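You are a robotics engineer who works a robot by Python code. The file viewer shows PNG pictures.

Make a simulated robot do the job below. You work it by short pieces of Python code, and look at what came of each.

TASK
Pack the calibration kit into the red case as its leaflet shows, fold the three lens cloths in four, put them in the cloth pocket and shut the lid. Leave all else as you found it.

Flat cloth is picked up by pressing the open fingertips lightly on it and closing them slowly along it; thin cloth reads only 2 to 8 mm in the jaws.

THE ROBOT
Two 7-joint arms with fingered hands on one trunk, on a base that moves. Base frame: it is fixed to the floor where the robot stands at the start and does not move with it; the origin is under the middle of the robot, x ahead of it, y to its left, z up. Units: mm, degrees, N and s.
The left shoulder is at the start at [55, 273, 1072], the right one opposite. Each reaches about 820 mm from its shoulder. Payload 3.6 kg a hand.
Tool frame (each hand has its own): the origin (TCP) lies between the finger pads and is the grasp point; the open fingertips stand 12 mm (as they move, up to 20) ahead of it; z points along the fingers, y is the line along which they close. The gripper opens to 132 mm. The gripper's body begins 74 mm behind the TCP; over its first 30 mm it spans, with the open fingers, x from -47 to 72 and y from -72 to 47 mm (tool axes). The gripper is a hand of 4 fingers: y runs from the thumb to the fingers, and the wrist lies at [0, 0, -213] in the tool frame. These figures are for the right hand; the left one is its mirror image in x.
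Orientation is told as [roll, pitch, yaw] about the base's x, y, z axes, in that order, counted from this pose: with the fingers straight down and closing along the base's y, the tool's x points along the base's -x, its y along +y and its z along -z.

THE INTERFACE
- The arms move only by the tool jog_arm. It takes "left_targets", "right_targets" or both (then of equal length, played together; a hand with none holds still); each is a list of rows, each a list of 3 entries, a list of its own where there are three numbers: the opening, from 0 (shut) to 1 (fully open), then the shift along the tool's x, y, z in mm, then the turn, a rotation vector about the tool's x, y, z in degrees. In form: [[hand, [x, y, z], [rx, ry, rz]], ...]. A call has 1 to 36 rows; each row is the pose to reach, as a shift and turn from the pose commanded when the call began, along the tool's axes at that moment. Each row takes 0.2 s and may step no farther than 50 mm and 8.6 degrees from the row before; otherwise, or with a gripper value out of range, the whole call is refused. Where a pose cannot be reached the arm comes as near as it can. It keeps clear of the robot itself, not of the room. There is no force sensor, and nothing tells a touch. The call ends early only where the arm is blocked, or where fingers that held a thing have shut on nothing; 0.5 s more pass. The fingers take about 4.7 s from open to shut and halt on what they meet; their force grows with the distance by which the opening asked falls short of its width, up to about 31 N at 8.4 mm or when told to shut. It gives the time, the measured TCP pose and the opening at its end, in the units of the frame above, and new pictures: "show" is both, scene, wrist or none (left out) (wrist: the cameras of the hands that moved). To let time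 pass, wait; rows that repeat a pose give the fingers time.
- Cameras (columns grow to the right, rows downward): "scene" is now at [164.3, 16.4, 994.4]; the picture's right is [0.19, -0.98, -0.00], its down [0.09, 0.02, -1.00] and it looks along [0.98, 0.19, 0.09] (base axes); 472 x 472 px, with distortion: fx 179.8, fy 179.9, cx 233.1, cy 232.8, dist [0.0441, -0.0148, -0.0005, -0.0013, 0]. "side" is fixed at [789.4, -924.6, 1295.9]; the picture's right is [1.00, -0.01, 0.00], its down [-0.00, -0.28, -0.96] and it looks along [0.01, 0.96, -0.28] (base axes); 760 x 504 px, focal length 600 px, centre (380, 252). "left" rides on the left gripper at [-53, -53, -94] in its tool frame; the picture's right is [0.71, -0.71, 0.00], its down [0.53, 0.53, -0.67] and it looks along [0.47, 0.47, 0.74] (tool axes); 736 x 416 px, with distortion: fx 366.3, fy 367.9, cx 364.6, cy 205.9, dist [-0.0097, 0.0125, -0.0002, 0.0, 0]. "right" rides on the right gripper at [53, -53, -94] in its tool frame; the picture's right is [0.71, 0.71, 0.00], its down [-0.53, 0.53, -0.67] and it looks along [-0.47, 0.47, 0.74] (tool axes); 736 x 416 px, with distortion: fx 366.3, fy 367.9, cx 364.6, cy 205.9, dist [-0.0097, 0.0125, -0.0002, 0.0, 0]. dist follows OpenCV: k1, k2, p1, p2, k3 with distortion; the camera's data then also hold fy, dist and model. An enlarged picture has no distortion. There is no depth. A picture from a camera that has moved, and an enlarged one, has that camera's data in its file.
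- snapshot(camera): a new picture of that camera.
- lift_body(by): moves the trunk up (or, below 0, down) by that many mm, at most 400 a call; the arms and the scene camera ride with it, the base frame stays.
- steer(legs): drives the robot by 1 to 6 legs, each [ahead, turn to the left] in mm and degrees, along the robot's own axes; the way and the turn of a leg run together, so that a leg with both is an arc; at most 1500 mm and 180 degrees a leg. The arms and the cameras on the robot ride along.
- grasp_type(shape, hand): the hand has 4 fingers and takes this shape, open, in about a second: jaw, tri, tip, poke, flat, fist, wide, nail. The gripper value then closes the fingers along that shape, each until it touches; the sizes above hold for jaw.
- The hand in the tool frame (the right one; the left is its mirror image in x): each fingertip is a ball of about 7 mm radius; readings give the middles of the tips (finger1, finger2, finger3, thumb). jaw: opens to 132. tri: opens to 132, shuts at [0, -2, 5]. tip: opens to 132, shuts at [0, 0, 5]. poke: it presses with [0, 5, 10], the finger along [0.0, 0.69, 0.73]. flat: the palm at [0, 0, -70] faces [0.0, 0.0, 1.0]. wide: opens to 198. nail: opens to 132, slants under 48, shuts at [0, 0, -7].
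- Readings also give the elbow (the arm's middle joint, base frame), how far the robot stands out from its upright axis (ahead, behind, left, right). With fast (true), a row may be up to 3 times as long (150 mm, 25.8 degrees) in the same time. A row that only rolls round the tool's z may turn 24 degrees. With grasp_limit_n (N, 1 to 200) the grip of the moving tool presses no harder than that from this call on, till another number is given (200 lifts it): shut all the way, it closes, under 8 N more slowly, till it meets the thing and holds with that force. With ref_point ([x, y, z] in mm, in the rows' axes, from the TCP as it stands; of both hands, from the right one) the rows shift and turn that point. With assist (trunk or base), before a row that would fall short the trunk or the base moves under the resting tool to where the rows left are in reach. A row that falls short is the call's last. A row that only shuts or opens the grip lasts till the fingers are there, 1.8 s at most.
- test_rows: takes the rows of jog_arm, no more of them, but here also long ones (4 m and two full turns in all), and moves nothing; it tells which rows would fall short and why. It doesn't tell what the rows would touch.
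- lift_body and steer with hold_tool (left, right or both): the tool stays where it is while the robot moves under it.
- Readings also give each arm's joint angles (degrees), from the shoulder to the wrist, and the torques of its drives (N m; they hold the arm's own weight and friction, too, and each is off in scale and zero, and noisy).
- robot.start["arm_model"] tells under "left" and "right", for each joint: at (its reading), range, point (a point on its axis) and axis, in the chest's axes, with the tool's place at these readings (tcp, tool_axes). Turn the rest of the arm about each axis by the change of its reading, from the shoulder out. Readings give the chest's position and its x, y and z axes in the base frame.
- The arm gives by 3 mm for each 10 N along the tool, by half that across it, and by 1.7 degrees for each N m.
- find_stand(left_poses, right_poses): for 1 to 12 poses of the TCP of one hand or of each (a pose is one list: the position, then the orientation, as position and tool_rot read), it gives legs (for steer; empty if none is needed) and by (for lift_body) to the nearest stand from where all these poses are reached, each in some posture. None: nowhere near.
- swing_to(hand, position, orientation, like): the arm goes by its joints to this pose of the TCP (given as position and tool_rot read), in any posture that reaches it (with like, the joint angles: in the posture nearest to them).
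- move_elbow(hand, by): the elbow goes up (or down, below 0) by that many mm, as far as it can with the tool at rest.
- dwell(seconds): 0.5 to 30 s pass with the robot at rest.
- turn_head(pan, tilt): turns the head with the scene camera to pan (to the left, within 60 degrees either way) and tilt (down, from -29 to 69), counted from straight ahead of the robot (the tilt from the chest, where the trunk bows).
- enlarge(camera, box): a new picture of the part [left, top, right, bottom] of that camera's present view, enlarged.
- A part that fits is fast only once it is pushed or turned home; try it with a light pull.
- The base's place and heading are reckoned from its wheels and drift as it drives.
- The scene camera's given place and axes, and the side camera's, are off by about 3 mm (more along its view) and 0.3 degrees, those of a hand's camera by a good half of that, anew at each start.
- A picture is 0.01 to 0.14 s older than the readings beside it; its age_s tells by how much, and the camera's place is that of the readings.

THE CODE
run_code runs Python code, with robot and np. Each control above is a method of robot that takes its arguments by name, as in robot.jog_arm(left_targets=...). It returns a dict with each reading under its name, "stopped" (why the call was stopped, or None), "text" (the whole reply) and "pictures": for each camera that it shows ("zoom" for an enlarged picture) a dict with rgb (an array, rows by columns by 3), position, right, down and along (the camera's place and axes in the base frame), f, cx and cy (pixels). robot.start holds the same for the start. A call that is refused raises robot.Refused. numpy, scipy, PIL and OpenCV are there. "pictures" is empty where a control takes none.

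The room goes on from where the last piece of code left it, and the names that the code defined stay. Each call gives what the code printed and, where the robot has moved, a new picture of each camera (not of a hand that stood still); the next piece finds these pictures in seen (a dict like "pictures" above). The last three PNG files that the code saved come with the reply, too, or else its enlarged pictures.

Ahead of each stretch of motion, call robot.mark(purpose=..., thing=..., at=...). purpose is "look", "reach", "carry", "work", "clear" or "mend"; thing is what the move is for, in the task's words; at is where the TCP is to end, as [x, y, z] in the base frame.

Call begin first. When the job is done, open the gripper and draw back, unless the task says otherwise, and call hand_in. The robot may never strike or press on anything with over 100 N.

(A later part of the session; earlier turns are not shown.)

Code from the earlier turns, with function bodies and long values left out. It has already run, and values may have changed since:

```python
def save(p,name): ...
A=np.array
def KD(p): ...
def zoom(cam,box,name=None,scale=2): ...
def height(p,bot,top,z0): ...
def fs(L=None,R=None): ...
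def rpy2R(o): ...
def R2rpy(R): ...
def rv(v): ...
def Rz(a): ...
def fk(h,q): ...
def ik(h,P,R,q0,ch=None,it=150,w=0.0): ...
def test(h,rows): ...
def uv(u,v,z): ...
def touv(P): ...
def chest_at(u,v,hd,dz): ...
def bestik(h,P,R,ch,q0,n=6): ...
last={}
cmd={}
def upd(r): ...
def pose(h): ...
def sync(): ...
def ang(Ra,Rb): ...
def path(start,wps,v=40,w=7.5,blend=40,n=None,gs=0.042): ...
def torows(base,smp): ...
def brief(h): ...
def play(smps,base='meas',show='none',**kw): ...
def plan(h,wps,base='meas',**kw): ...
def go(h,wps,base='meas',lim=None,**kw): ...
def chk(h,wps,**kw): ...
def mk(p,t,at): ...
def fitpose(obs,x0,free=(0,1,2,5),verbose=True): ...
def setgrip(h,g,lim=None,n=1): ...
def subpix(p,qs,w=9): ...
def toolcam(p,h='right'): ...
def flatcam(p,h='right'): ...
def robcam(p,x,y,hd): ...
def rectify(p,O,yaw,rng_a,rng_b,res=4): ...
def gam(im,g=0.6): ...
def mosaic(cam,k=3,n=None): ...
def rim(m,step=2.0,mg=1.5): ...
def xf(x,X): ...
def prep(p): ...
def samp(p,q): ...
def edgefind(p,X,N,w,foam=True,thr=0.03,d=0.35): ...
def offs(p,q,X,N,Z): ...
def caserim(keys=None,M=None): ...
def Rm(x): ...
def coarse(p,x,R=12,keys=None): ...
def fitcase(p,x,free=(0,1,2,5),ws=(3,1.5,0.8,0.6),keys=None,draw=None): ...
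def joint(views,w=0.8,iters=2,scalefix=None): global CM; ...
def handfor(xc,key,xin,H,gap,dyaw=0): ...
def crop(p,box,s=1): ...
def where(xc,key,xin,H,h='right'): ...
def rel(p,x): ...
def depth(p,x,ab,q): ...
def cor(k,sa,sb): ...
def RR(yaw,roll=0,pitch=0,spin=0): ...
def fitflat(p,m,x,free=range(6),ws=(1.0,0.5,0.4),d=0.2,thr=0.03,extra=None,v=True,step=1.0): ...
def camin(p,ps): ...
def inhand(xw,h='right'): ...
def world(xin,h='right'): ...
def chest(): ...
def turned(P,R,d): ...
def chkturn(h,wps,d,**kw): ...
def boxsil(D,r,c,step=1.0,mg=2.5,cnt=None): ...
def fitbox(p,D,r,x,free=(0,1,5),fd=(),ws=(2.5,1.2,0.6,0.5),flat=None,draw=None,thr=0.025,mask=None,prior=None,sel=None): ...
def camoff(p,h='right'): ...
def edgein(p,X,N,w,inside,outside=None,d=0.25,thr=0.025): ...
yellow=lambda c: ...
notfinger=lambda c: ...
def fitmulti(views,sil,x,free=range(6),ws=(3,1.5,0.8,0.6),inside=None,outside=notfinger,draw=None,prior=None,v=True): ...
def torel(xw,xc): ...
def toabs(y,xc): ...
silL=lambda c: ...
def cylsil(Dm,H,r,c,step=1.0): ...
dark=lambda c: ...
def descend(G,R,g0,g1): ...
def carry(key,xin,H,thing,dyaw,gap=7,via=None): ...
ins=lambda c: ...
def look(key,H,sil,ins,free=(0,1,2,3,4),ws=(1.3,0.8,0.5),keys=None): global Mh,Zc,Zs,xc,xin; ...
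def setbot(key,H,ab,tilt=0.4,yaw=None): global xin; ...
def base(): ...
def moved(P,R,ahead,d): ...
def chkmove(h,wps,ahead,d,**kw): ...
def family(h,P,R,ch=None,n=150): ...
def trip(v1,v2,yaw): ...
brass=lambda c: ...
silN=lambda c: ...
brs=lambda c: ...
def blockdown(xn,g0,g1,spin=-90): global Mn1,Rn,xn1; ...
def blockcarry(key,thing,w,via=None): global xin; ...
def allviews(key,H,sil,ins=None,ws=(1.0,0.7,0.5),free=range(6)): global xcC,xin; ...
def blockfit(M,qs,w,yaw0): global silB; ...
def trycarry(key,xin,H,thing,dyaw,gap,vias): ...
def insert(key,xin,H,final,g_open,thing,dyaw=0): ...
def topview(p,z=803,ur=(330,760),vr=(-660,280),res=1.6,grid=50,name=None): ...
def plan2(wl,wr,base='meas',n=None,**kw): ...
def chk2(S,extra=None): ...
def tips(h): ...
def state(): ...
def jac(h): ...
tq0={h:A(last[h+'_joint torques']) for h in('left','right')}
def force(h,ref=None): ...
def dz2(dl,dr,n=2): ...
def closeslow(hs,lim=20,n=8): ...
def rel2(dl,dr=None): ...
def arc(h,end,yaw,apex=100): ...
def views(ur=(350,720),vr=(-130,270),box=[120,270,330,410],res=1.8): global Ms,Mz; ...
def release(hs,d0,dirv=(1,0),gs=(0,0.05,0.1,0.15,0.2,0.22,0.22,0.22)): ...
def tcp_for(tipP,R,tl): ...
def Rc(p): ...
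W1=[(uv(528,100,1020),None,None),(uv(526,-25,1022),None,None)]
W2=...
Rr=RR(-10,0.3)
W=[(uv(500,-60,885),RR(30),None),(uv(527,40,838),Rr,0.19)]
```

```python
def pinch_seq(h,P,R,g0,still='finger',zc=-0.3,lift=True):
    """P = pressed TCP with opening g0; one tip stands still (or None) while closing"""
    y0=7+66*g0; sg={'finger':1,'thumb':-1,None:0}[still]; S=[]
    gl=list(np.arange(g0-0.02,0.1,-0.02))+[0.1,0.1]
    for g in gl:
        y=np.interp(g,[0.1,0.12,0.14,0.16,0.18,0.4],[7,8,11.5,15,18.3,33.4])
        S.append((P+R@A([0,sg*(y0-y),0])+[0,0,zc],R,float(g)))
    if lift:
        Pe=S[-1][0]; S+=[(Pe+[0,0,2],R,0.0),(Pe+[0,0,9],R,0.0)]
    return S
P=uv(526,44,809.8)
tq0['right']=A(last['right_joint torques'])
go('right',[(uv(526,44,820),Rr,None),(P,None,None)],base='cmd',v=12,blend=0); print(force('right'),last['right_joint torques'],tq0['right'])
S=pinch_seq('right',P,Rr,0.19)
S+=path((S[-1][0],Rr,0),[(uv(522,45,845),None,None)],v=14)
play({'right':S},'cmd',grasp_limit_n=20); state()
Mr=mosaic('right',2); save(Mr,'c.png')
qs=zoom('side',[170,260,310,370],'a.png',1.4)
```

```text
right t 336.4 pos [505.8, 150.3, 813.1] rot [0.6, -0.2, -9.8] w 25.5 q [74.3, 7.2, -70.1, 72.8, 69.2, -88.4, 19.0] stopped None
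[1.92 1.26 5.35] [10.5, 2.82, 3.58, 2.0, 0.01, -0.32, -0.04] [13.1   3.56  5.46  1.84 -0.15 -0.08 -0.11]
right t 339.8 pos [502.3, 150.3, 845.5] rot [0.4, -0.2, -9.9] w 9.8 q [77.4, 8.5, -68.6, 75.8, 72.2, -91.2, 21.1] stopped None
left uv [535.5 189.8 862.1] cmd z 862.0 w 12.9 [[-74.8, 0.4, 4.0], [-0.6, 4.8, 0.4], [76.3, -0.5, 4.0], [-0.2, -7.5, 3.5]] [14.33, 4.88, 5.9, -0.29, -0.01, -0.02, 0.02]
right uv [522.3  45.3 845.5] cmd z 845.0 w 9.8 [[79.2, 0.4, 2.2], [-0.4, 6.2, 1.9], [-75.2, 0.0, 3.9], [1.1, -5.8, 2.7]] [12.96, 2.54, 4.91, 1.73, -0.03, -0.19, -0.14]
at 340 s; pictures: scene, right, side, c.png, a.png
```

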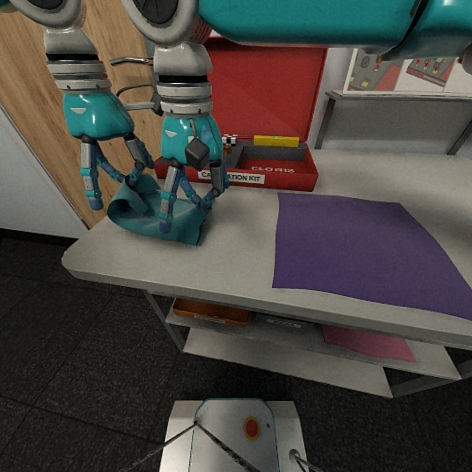

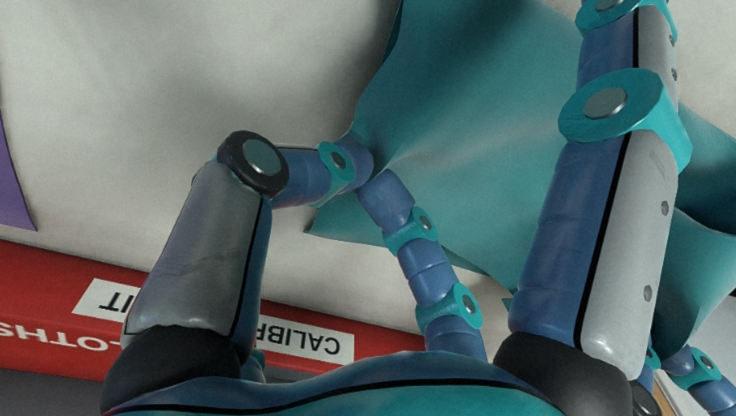

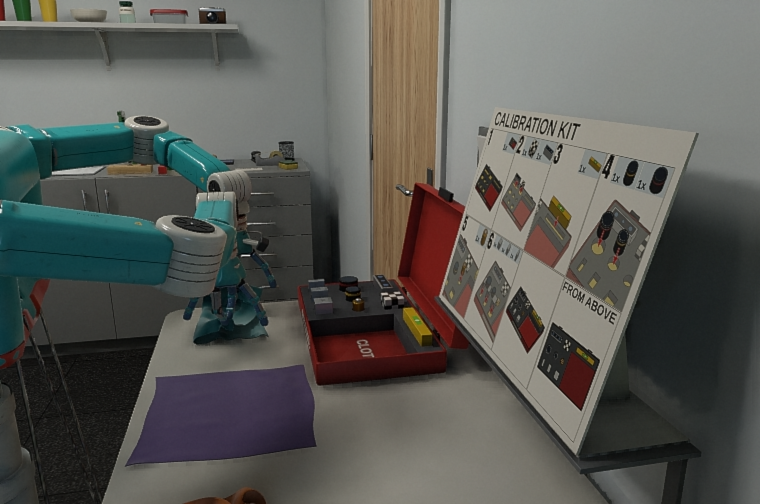

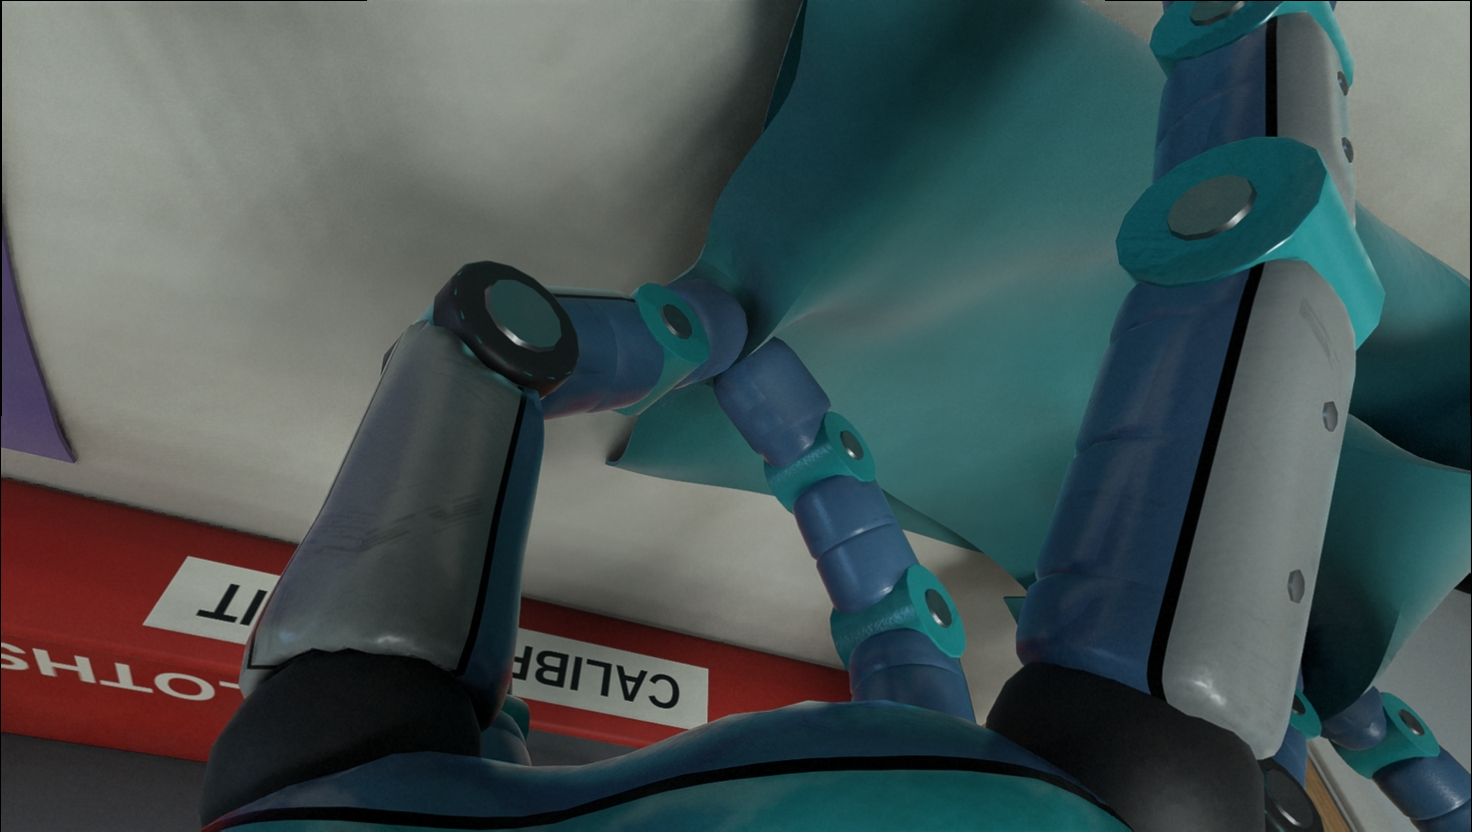

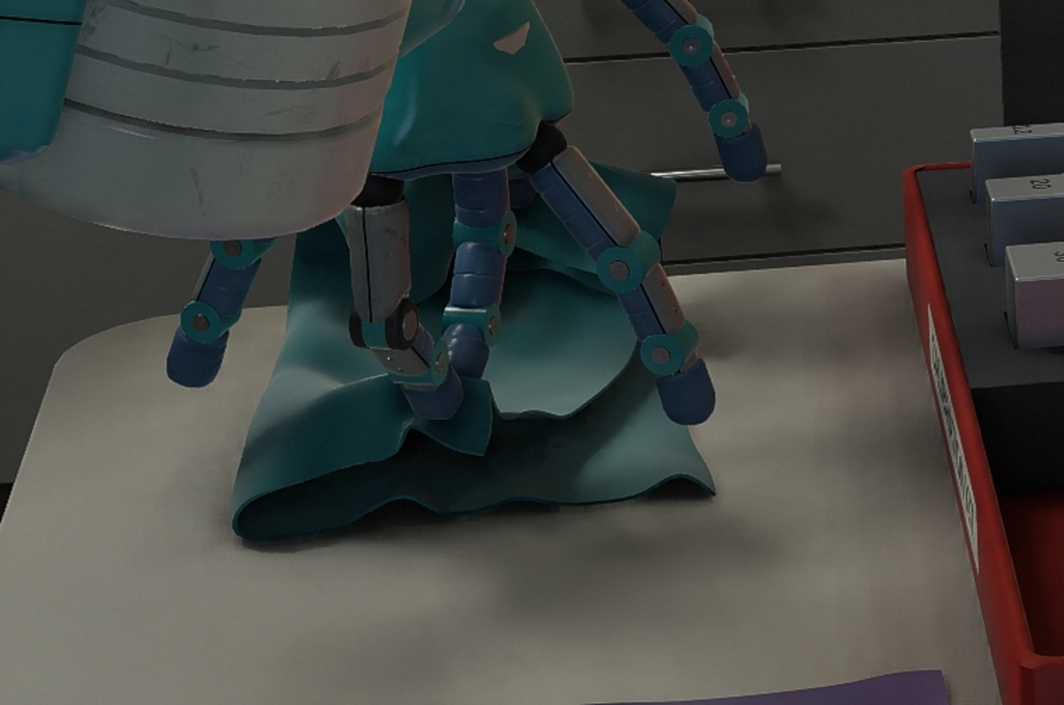

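```python
mk('mend','teal lens cloth',uv(575,66,840))
Rl=RR(11.7,0.3)
SL=[(uv(535,v,z),RR(10),g) for v,z,g in [(194,850,0),(198,834,0),(200,826,0.04),(202,826,0.1),(204,828,0.16),(206,836,0.2),(206,855,0.2),(203,878,0.2)]]
SR=[(cmd['right'][0],Rr,0)]*3
SR+=path((cmd['right'][0],Rr,0),[(uv(490,35,880),None,None),(uv(425,5,888),RR(-45),None)],n=11)
SL+=path((SL[-1][0],RR(10),0.2),[(uv(565,130,885),Rl,0.19)],n=6)
S={'left':SL,'right':SR}
if chk2(S):
    play(S,'cmd')
    views(ur=(380,680),vr=(-60,250),box=[150,260,310,380],res=2.4)
    Ml=mosaic('left',2); save(Ml,'c.png')
```

```text
['every row is in reach']
left t 343.0 pos [527.6, 241.9, 885.6] rot [0.2, 0.2, 11.7] w 24.9 q [88.3, 41.4, -86.0, 91.0, -86.5, 77.1, -33.6] stopped None
right t 343.0 pos [414.9, 91.1, 889.0] rot [0.1, 0.2, -45.1] w 9.5 q [76.1, 13.8, -66.9, 103.8, 75.4, -99.4, 77.7] stopped None
at 343 s; pictures: scene, right, left, side, b.png, a.png, c.png
```

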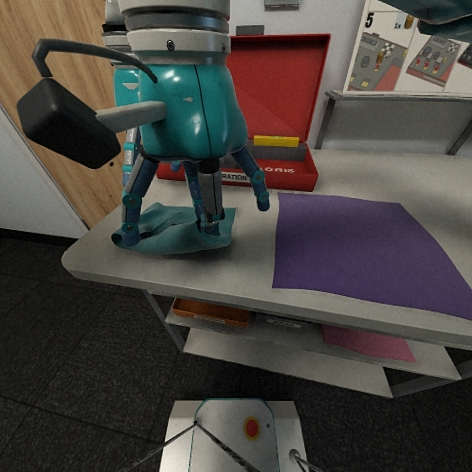

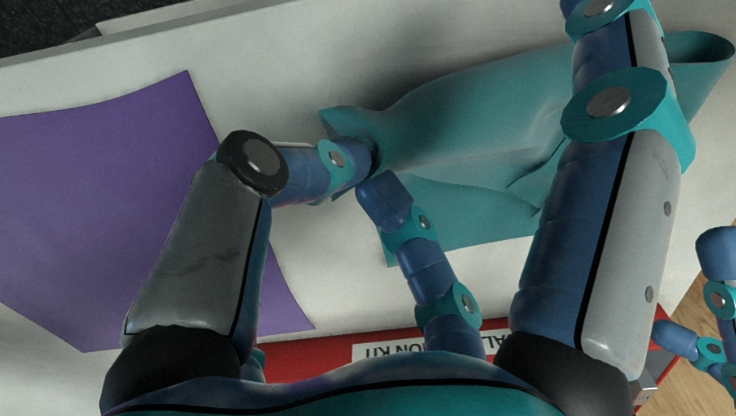

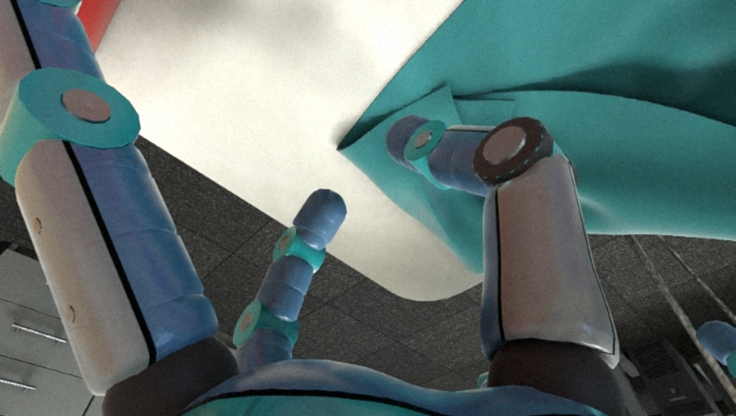

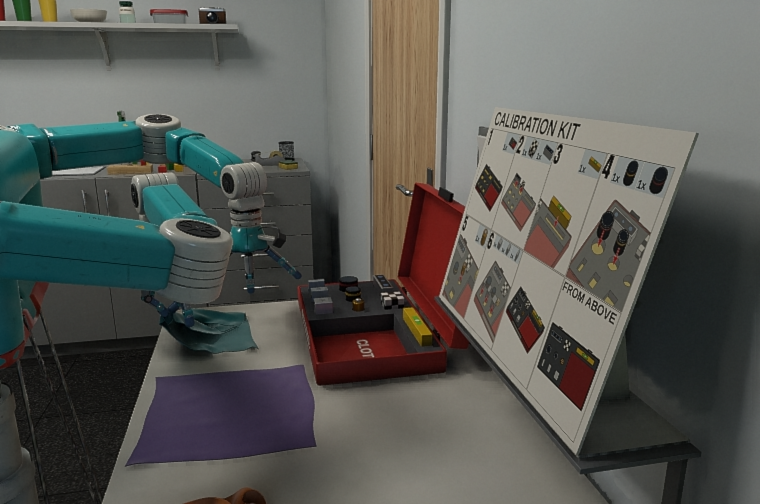

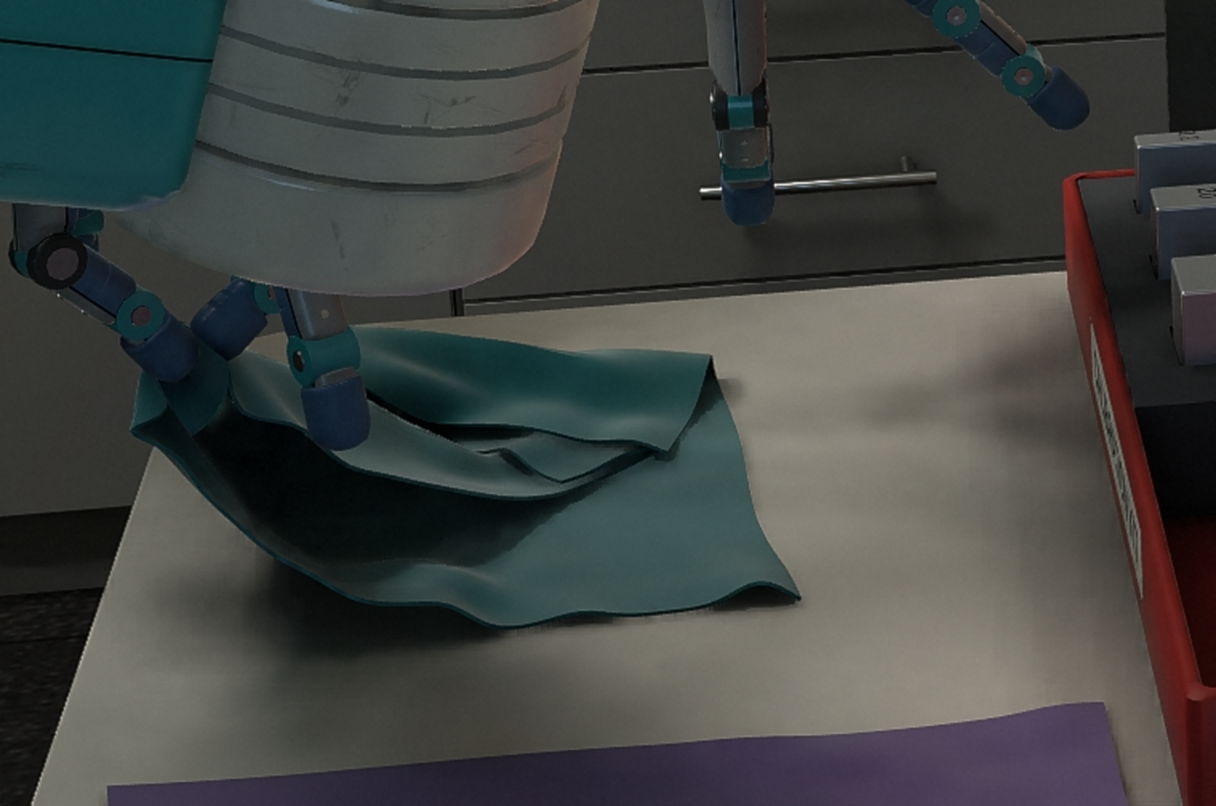

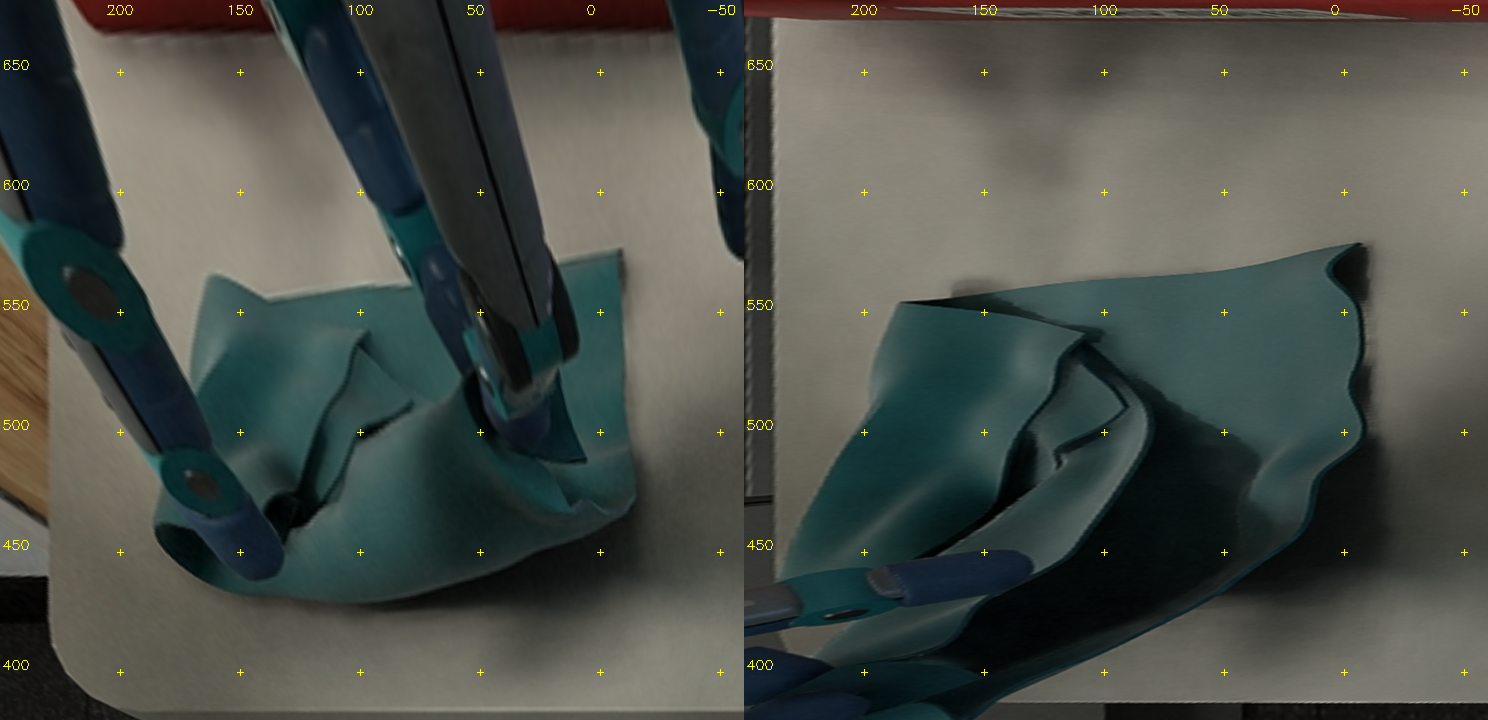

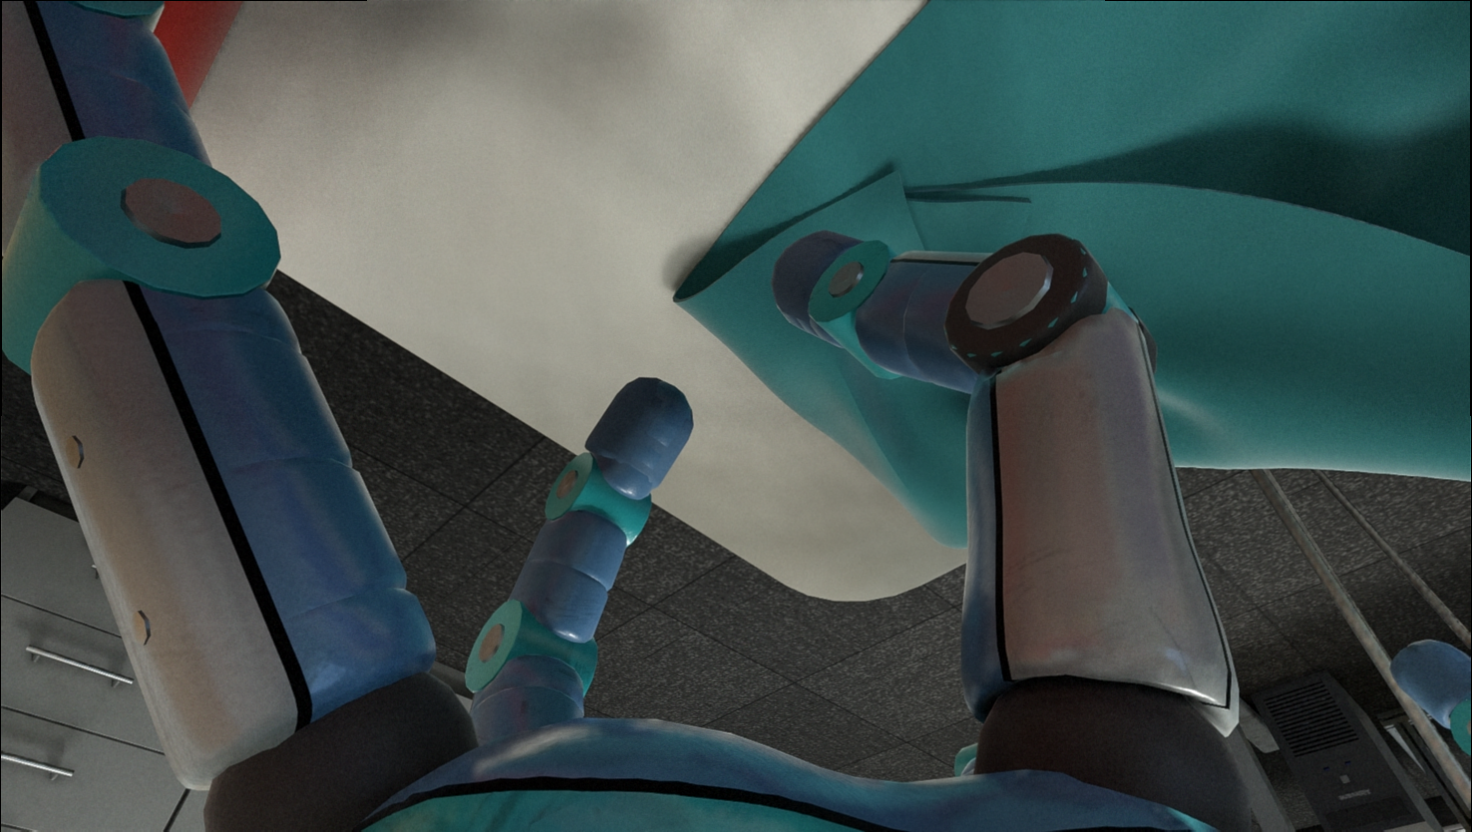

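```python
Rl=RR(14,0.3)
W=[(uv(563,50,868),None,None),(uv(560,20,838),Rl,0.19)]
if chk('left',W+[(uv(560,20,810),None,None)]):
    mk('mend','teal lens cloth',uv(560,20,811))
    go('left',W,base='cmd',v=28,blend=40)
    Ml=mosaic('left',2); save(Ml,'c.png')
    topview(Ml,z=803,ur=(470,630),vr=(-50,90),res=4,grid=20,name='a.png'); state(); print([touv(t).round(1) for t in tips('left')])
```

```text
6 every row is in reach
left t 344.8 pos [544.9, 133.0, 838.2] rot [0.5, 0.2, 13.9] w 24.9 q [87.7, 23.0, -87.8, 81.3, -90.2, 75.0, -22.4] stopped None
left uv [560.5  19.7 838.2] cmd z 838.0 w 24.9 [[-96.0, 0.2, -9.5], [-0.4, 19.3, 4.8], [95.9, -0.4, -9.8], [-0.4, -18.5, 4.4]] [14.85, 4.45, 5.58, -0.22, -0.07, -0.1, 0.08]
right uv [424.9   5.1 888.9] cmd z 888.0 w 9.5 [[76.3, 0.2, 3.9], [-0.6, 5.0, 0.7], [-75.2, 0.0, 3.9], [0.1, -6.2, 3.2]] [11.46, 2.87, 5.5, 1.66, -0.06, -0.12, -0.04]
[array([656.5,  23.5, 847.4]), array([560.2,  39.1, 833.6]), array([464.8,  15.6, 848.3]), array([561.6,   1.3, 833.6])]
at 345 s; pictures: scene, left, side, c.png, a.png
```

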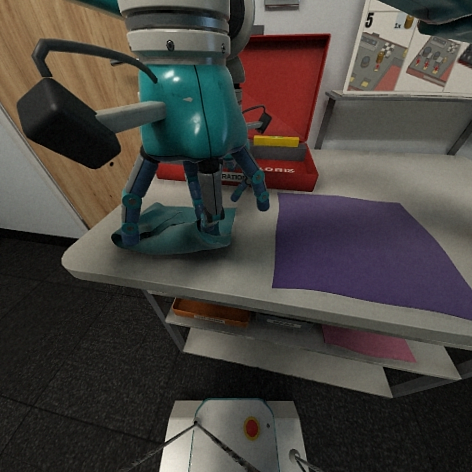

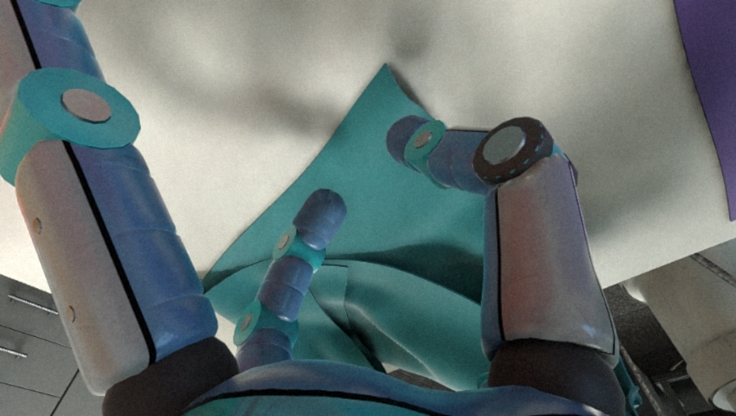

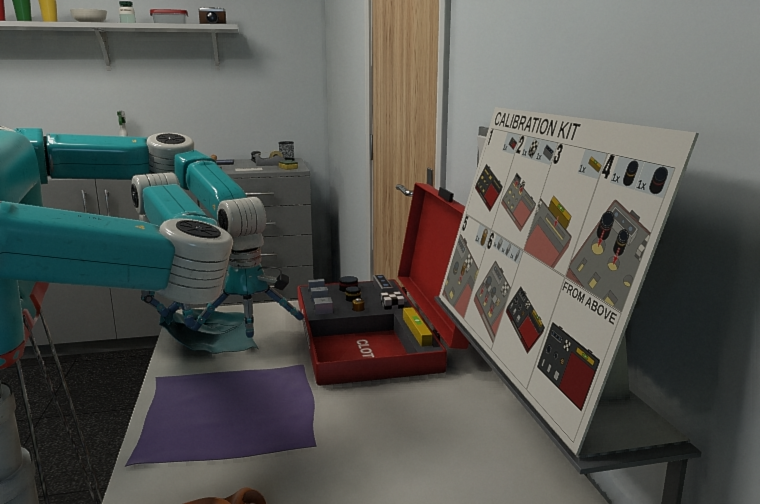

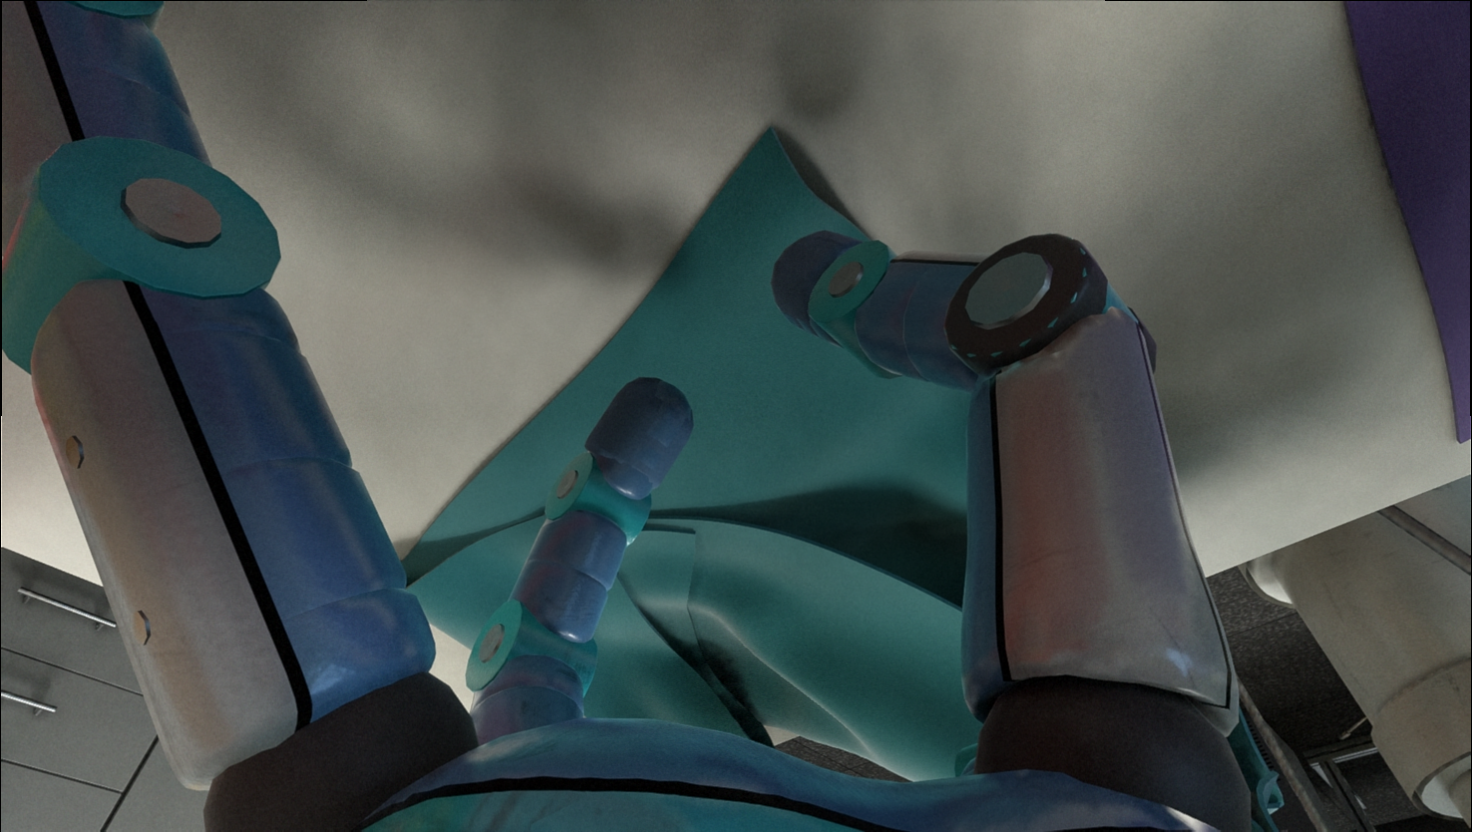

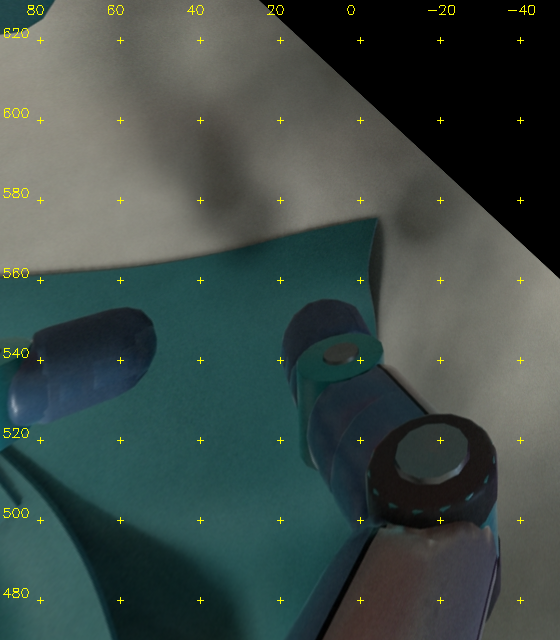

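```python
P=uv(557,20.5,810.3)
tq0['left']=A(last['left_joint torques'])
go('left',[(uv(557,20.5,820),Rl,None),(P,None,None)],base='cmd',v=12,blend=0); print(force('left'),last['left_joint torques'],tq0['left'])
S=pinch_seq('left',P,Rl,0.19,still=None)
S+=path((S[-1][0],Rl,0),[(uv(557,24,845),None,None)],v=14)
play({'left':S},'cmd',grasp_limit_n=20); state()
Ml=mosaic('left',2); save(Ml,'c.png')
qs=zoom('side',[150,260,310,380],'a.png',1.4)
```

```text
left t 346.1 pos [542.2, 132.8, 813.2] rot [0.4, 0.0, 13.9] w 25.5 q [85.5, 21.9, -89.3, 80.4, -92.2, 72.8, -22.3] stopped None
[-0.27  0.67  4.72] [13.26, 3.47, 4.13, -0.23, -0.08, -0.09, 0.07] [14.85  4.45  5.58 -0.22 -0.07 -0.1   0.08]
left t 349.1 pos [541.5, 136.7, 845.5] rot [0.5, 0.1, 13.9] w 10.9 q [88.1, 24.4, -87.4, 83.2, -90.0, 75.4, -21.9] stopped None
left uv [558.   24.1 845.5] cmd z 845.0 w 10.9 [[-76.3, 0.0, 4.5], [-0.3, 5.3, 0.5], [74.9, -0.1, 4.2], [-0.3, -7.4, 3.3]] [14.9, 4.33, 5.71, -0.11, -0.03, -0.01, 0.08]
right uv [424.9   5.  888.8] cmd z 888.0 w 9.5 [[76.3, 0.2, 3.9], [-0.6, 5.0, 0.7], [-75.2, 0.0, 3.9], [0.1, -6.2, 3.2]] [11.57, 2.55, 5.36, 2.02, -0.07, -0.15, -0.07]
at 349 s; pictures: scene, left, side, c.png, a.png
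```

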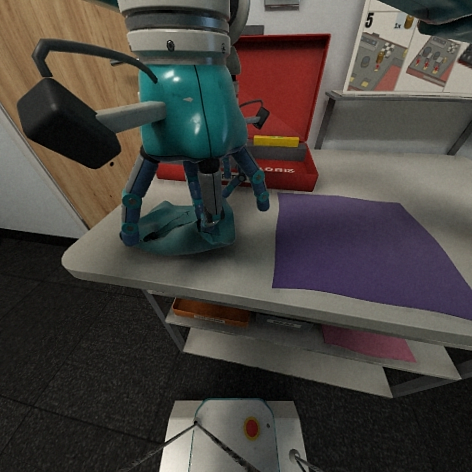

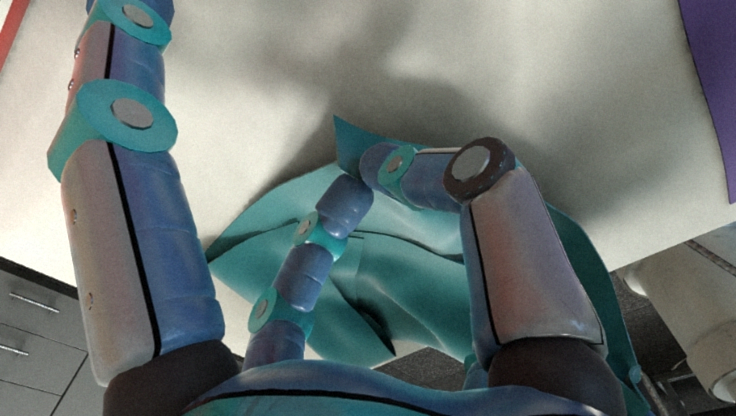

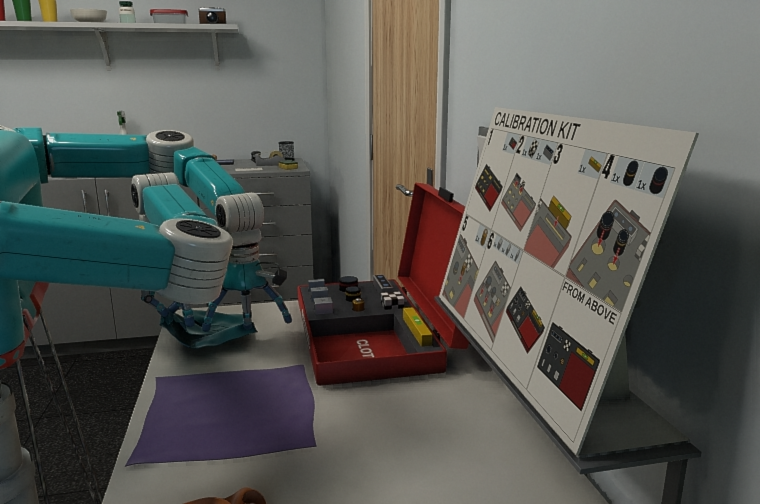

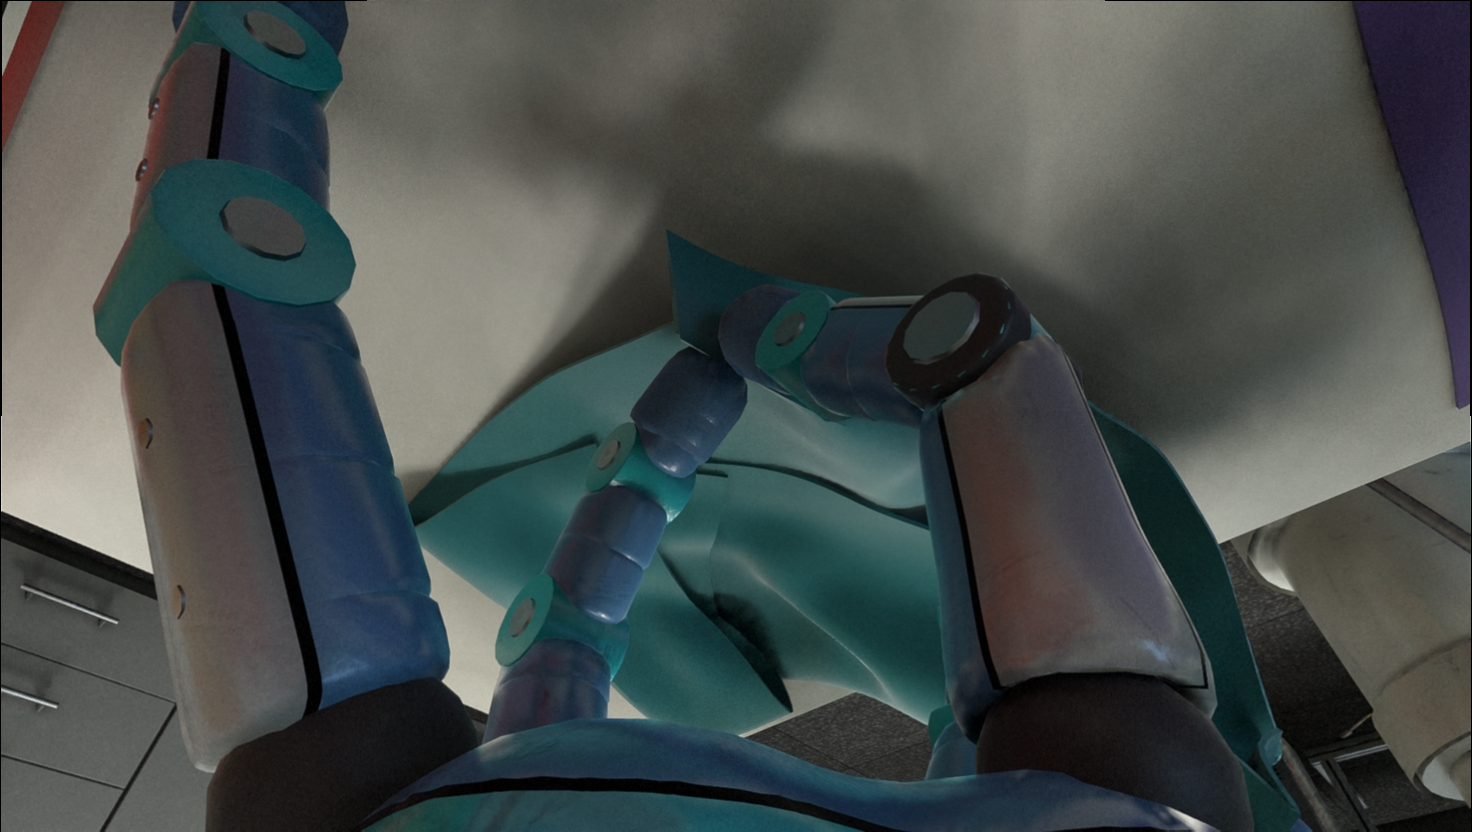

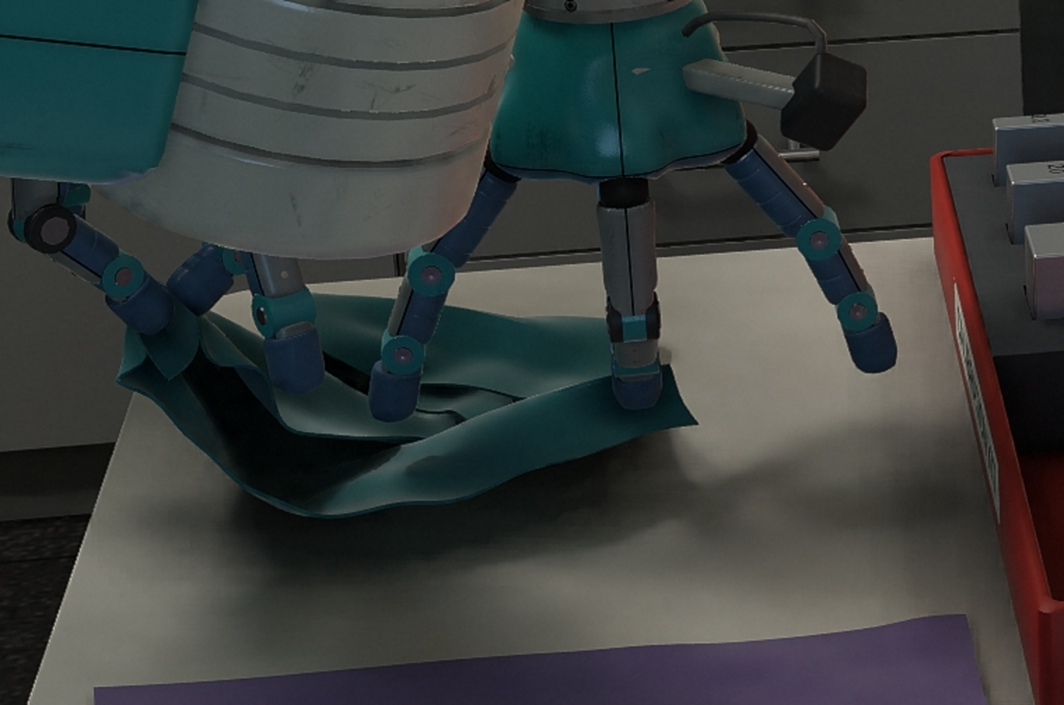

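```python
WL=[];WR=[]
for k,(cu,cv_,an,hd,zl,zr) in zip([0.25,0.5,0.75,1.0],[(500,30,28,82,915,935),(525,45,52,95,985,990),(560,58,75,102,1035,1035),(600,64,90,106,1052,1052)]):
    d=A([np.cos(np.radians(an)),np.sin(np.radians(an))])*hd
    WL.append((uv(cu+d[0],cv_+d[1],zl),RR(14+k*87.7),None)); WR.append((uv(cu-d[0],cv_-d[1],zr),RR(-45-k*33),None))
S=plan2(WL,WR,base='cmd',v=25,blend=30)
print(len(S['left']),[round(np.linalg.norm(a[0]-b[0])) for a,b in zip(S['left'],S['right'])])
ex={'left':[(uv(400,170,900),RR(101.7),0),(uv(560,170,822),RR(101.7),0)],'right':[(uv(400,-42,900),RR(-78),0),(uv(560,-42,822),RR(-78),0)]}
if chk2(S,ex):
    mk('mend','teal lens cloth',uv(600,170,1052))
    play(S,'cmd')
    qs=zoom('side',[150,180,350,380],'b.png',1.4)
    qc=zoom('scene',[60,20,300,260],'a.png',2)
```

```text
15 [142, 148, 156, 160, 164, 170, 176, 181, 186, 193, 201, 204, 207, 210, 212]
['every row is in reach']
left t 352.7 pos [553.4, 288.2, 1052.1] rot [0.2, 0.0, 101.8] w 10.9 q [103.6, 46.6, -82.6, 78.4, -71.7, 91.4, 42.7] stopped None
right t 352.7 pos [596.2, 79.8, 1052.3] rot [-0.1, 0.3, -77.9] w 9.5 q [98.2, 29.5, -65.4, 76.5, 97.3, -100.4, 78.2] stopped None
at 353 s; pictures: scene, right, left, side, b.png, a.png
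```

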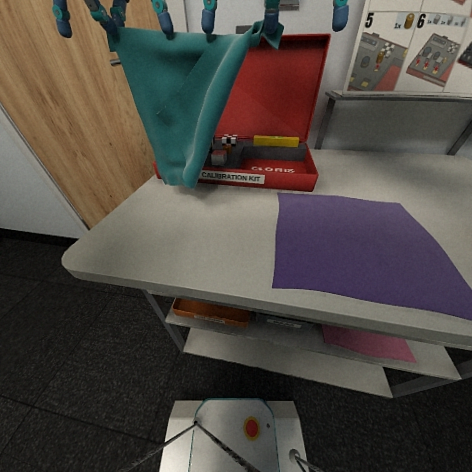

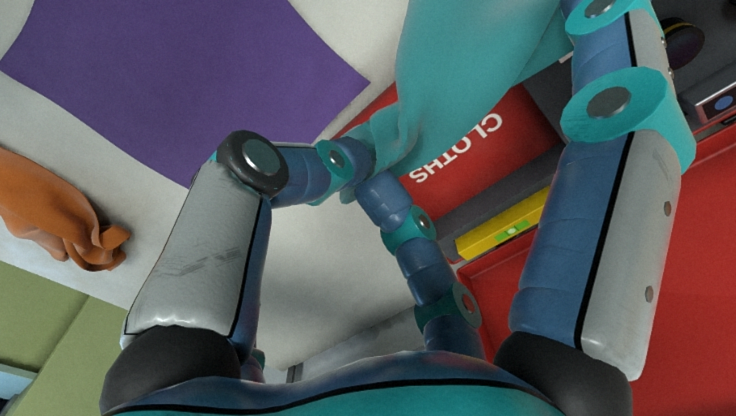

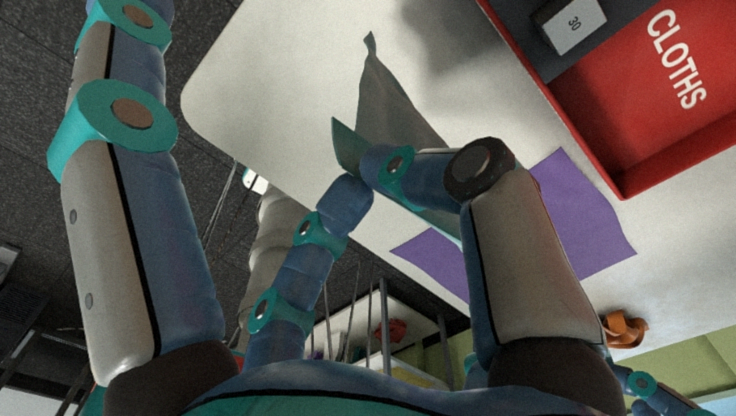

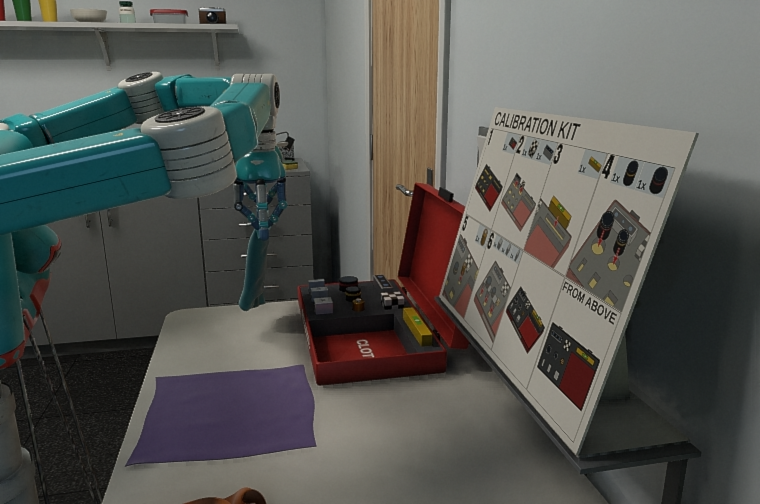

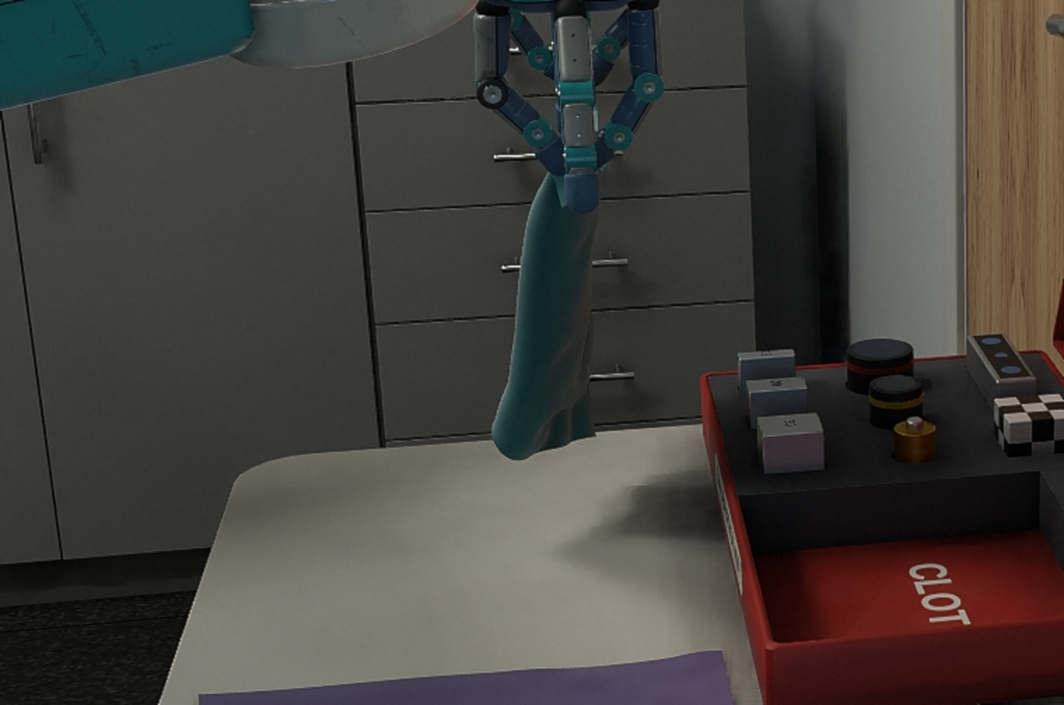

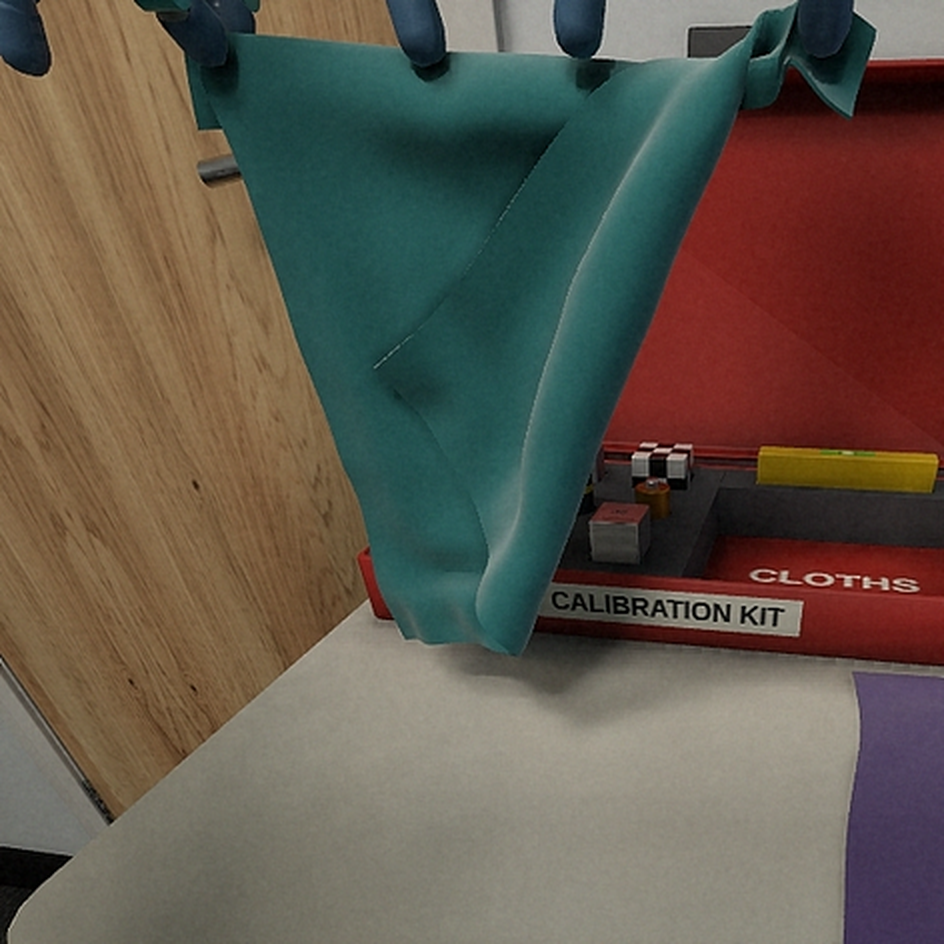

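```python
print(robot.start['arm_model']['right']['range'],robot.start['arm_model']['left']['range'])
for y in (102,150,165,180,190):
    print(y,end=' '); chk('right',[(None,RR(a),None) for a in np.linspace(-78,y,6)[1:]],w=20)
```

```text
[[-66.0, 170.0], [-23.0, 147.0], [-147.0, 147.0], [2.0, 144.0], [-164.0, 164.0], [-115.0, 115.0], [-172.0, 172.0]] [[-66.0, 170.0], [-23.0, 147.0], [-147.0, 147.0], [2.0, 144.0], [-164.0, 164.0], [-115.0, 115.0], [-172.0, 172.0]]
102 11 every row is in reach
150 14 right hand would fall short: row 11, 12, 13, 14 (row 11: joint 5, 7 at its end (1 is at the shoulder); short by 1.0 mm and 47.0 degrees; another posture of the arm reaches the last pose; with assist the robot looks for a place from which the rows are in reach)
165 15 right hand would fall short: row 11, 12, 13, 14 (row 11: joint 5, 7 at its end (1 is at the shoulder); short by 1.0 mm and 50.0 degrees; another posture of the arm reaches the last pose; with assist the robot looks for a place from which the rows are in reach)
180 15 right hand would fall short: row 11, 12, 13 (row 11: joint 5, 7 at its end (1 is at the shoulder); short by 1.0 mm and 38.0 degrees; another posture of the arm reaches the last pose; with assist the robot looks for a place from which the rows are in reach)
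190 16 right hand would fall short: row 11, 12, 13 (row 11: joint 5, 7 at its end (1 is at the shoulder); short by 2.0 mm and 44.0 degrees; another posture of the arm reaches the last pose; with assist the robot looks for a place from which the rows are in reach)
at 355 s; pictures: scene, side
```

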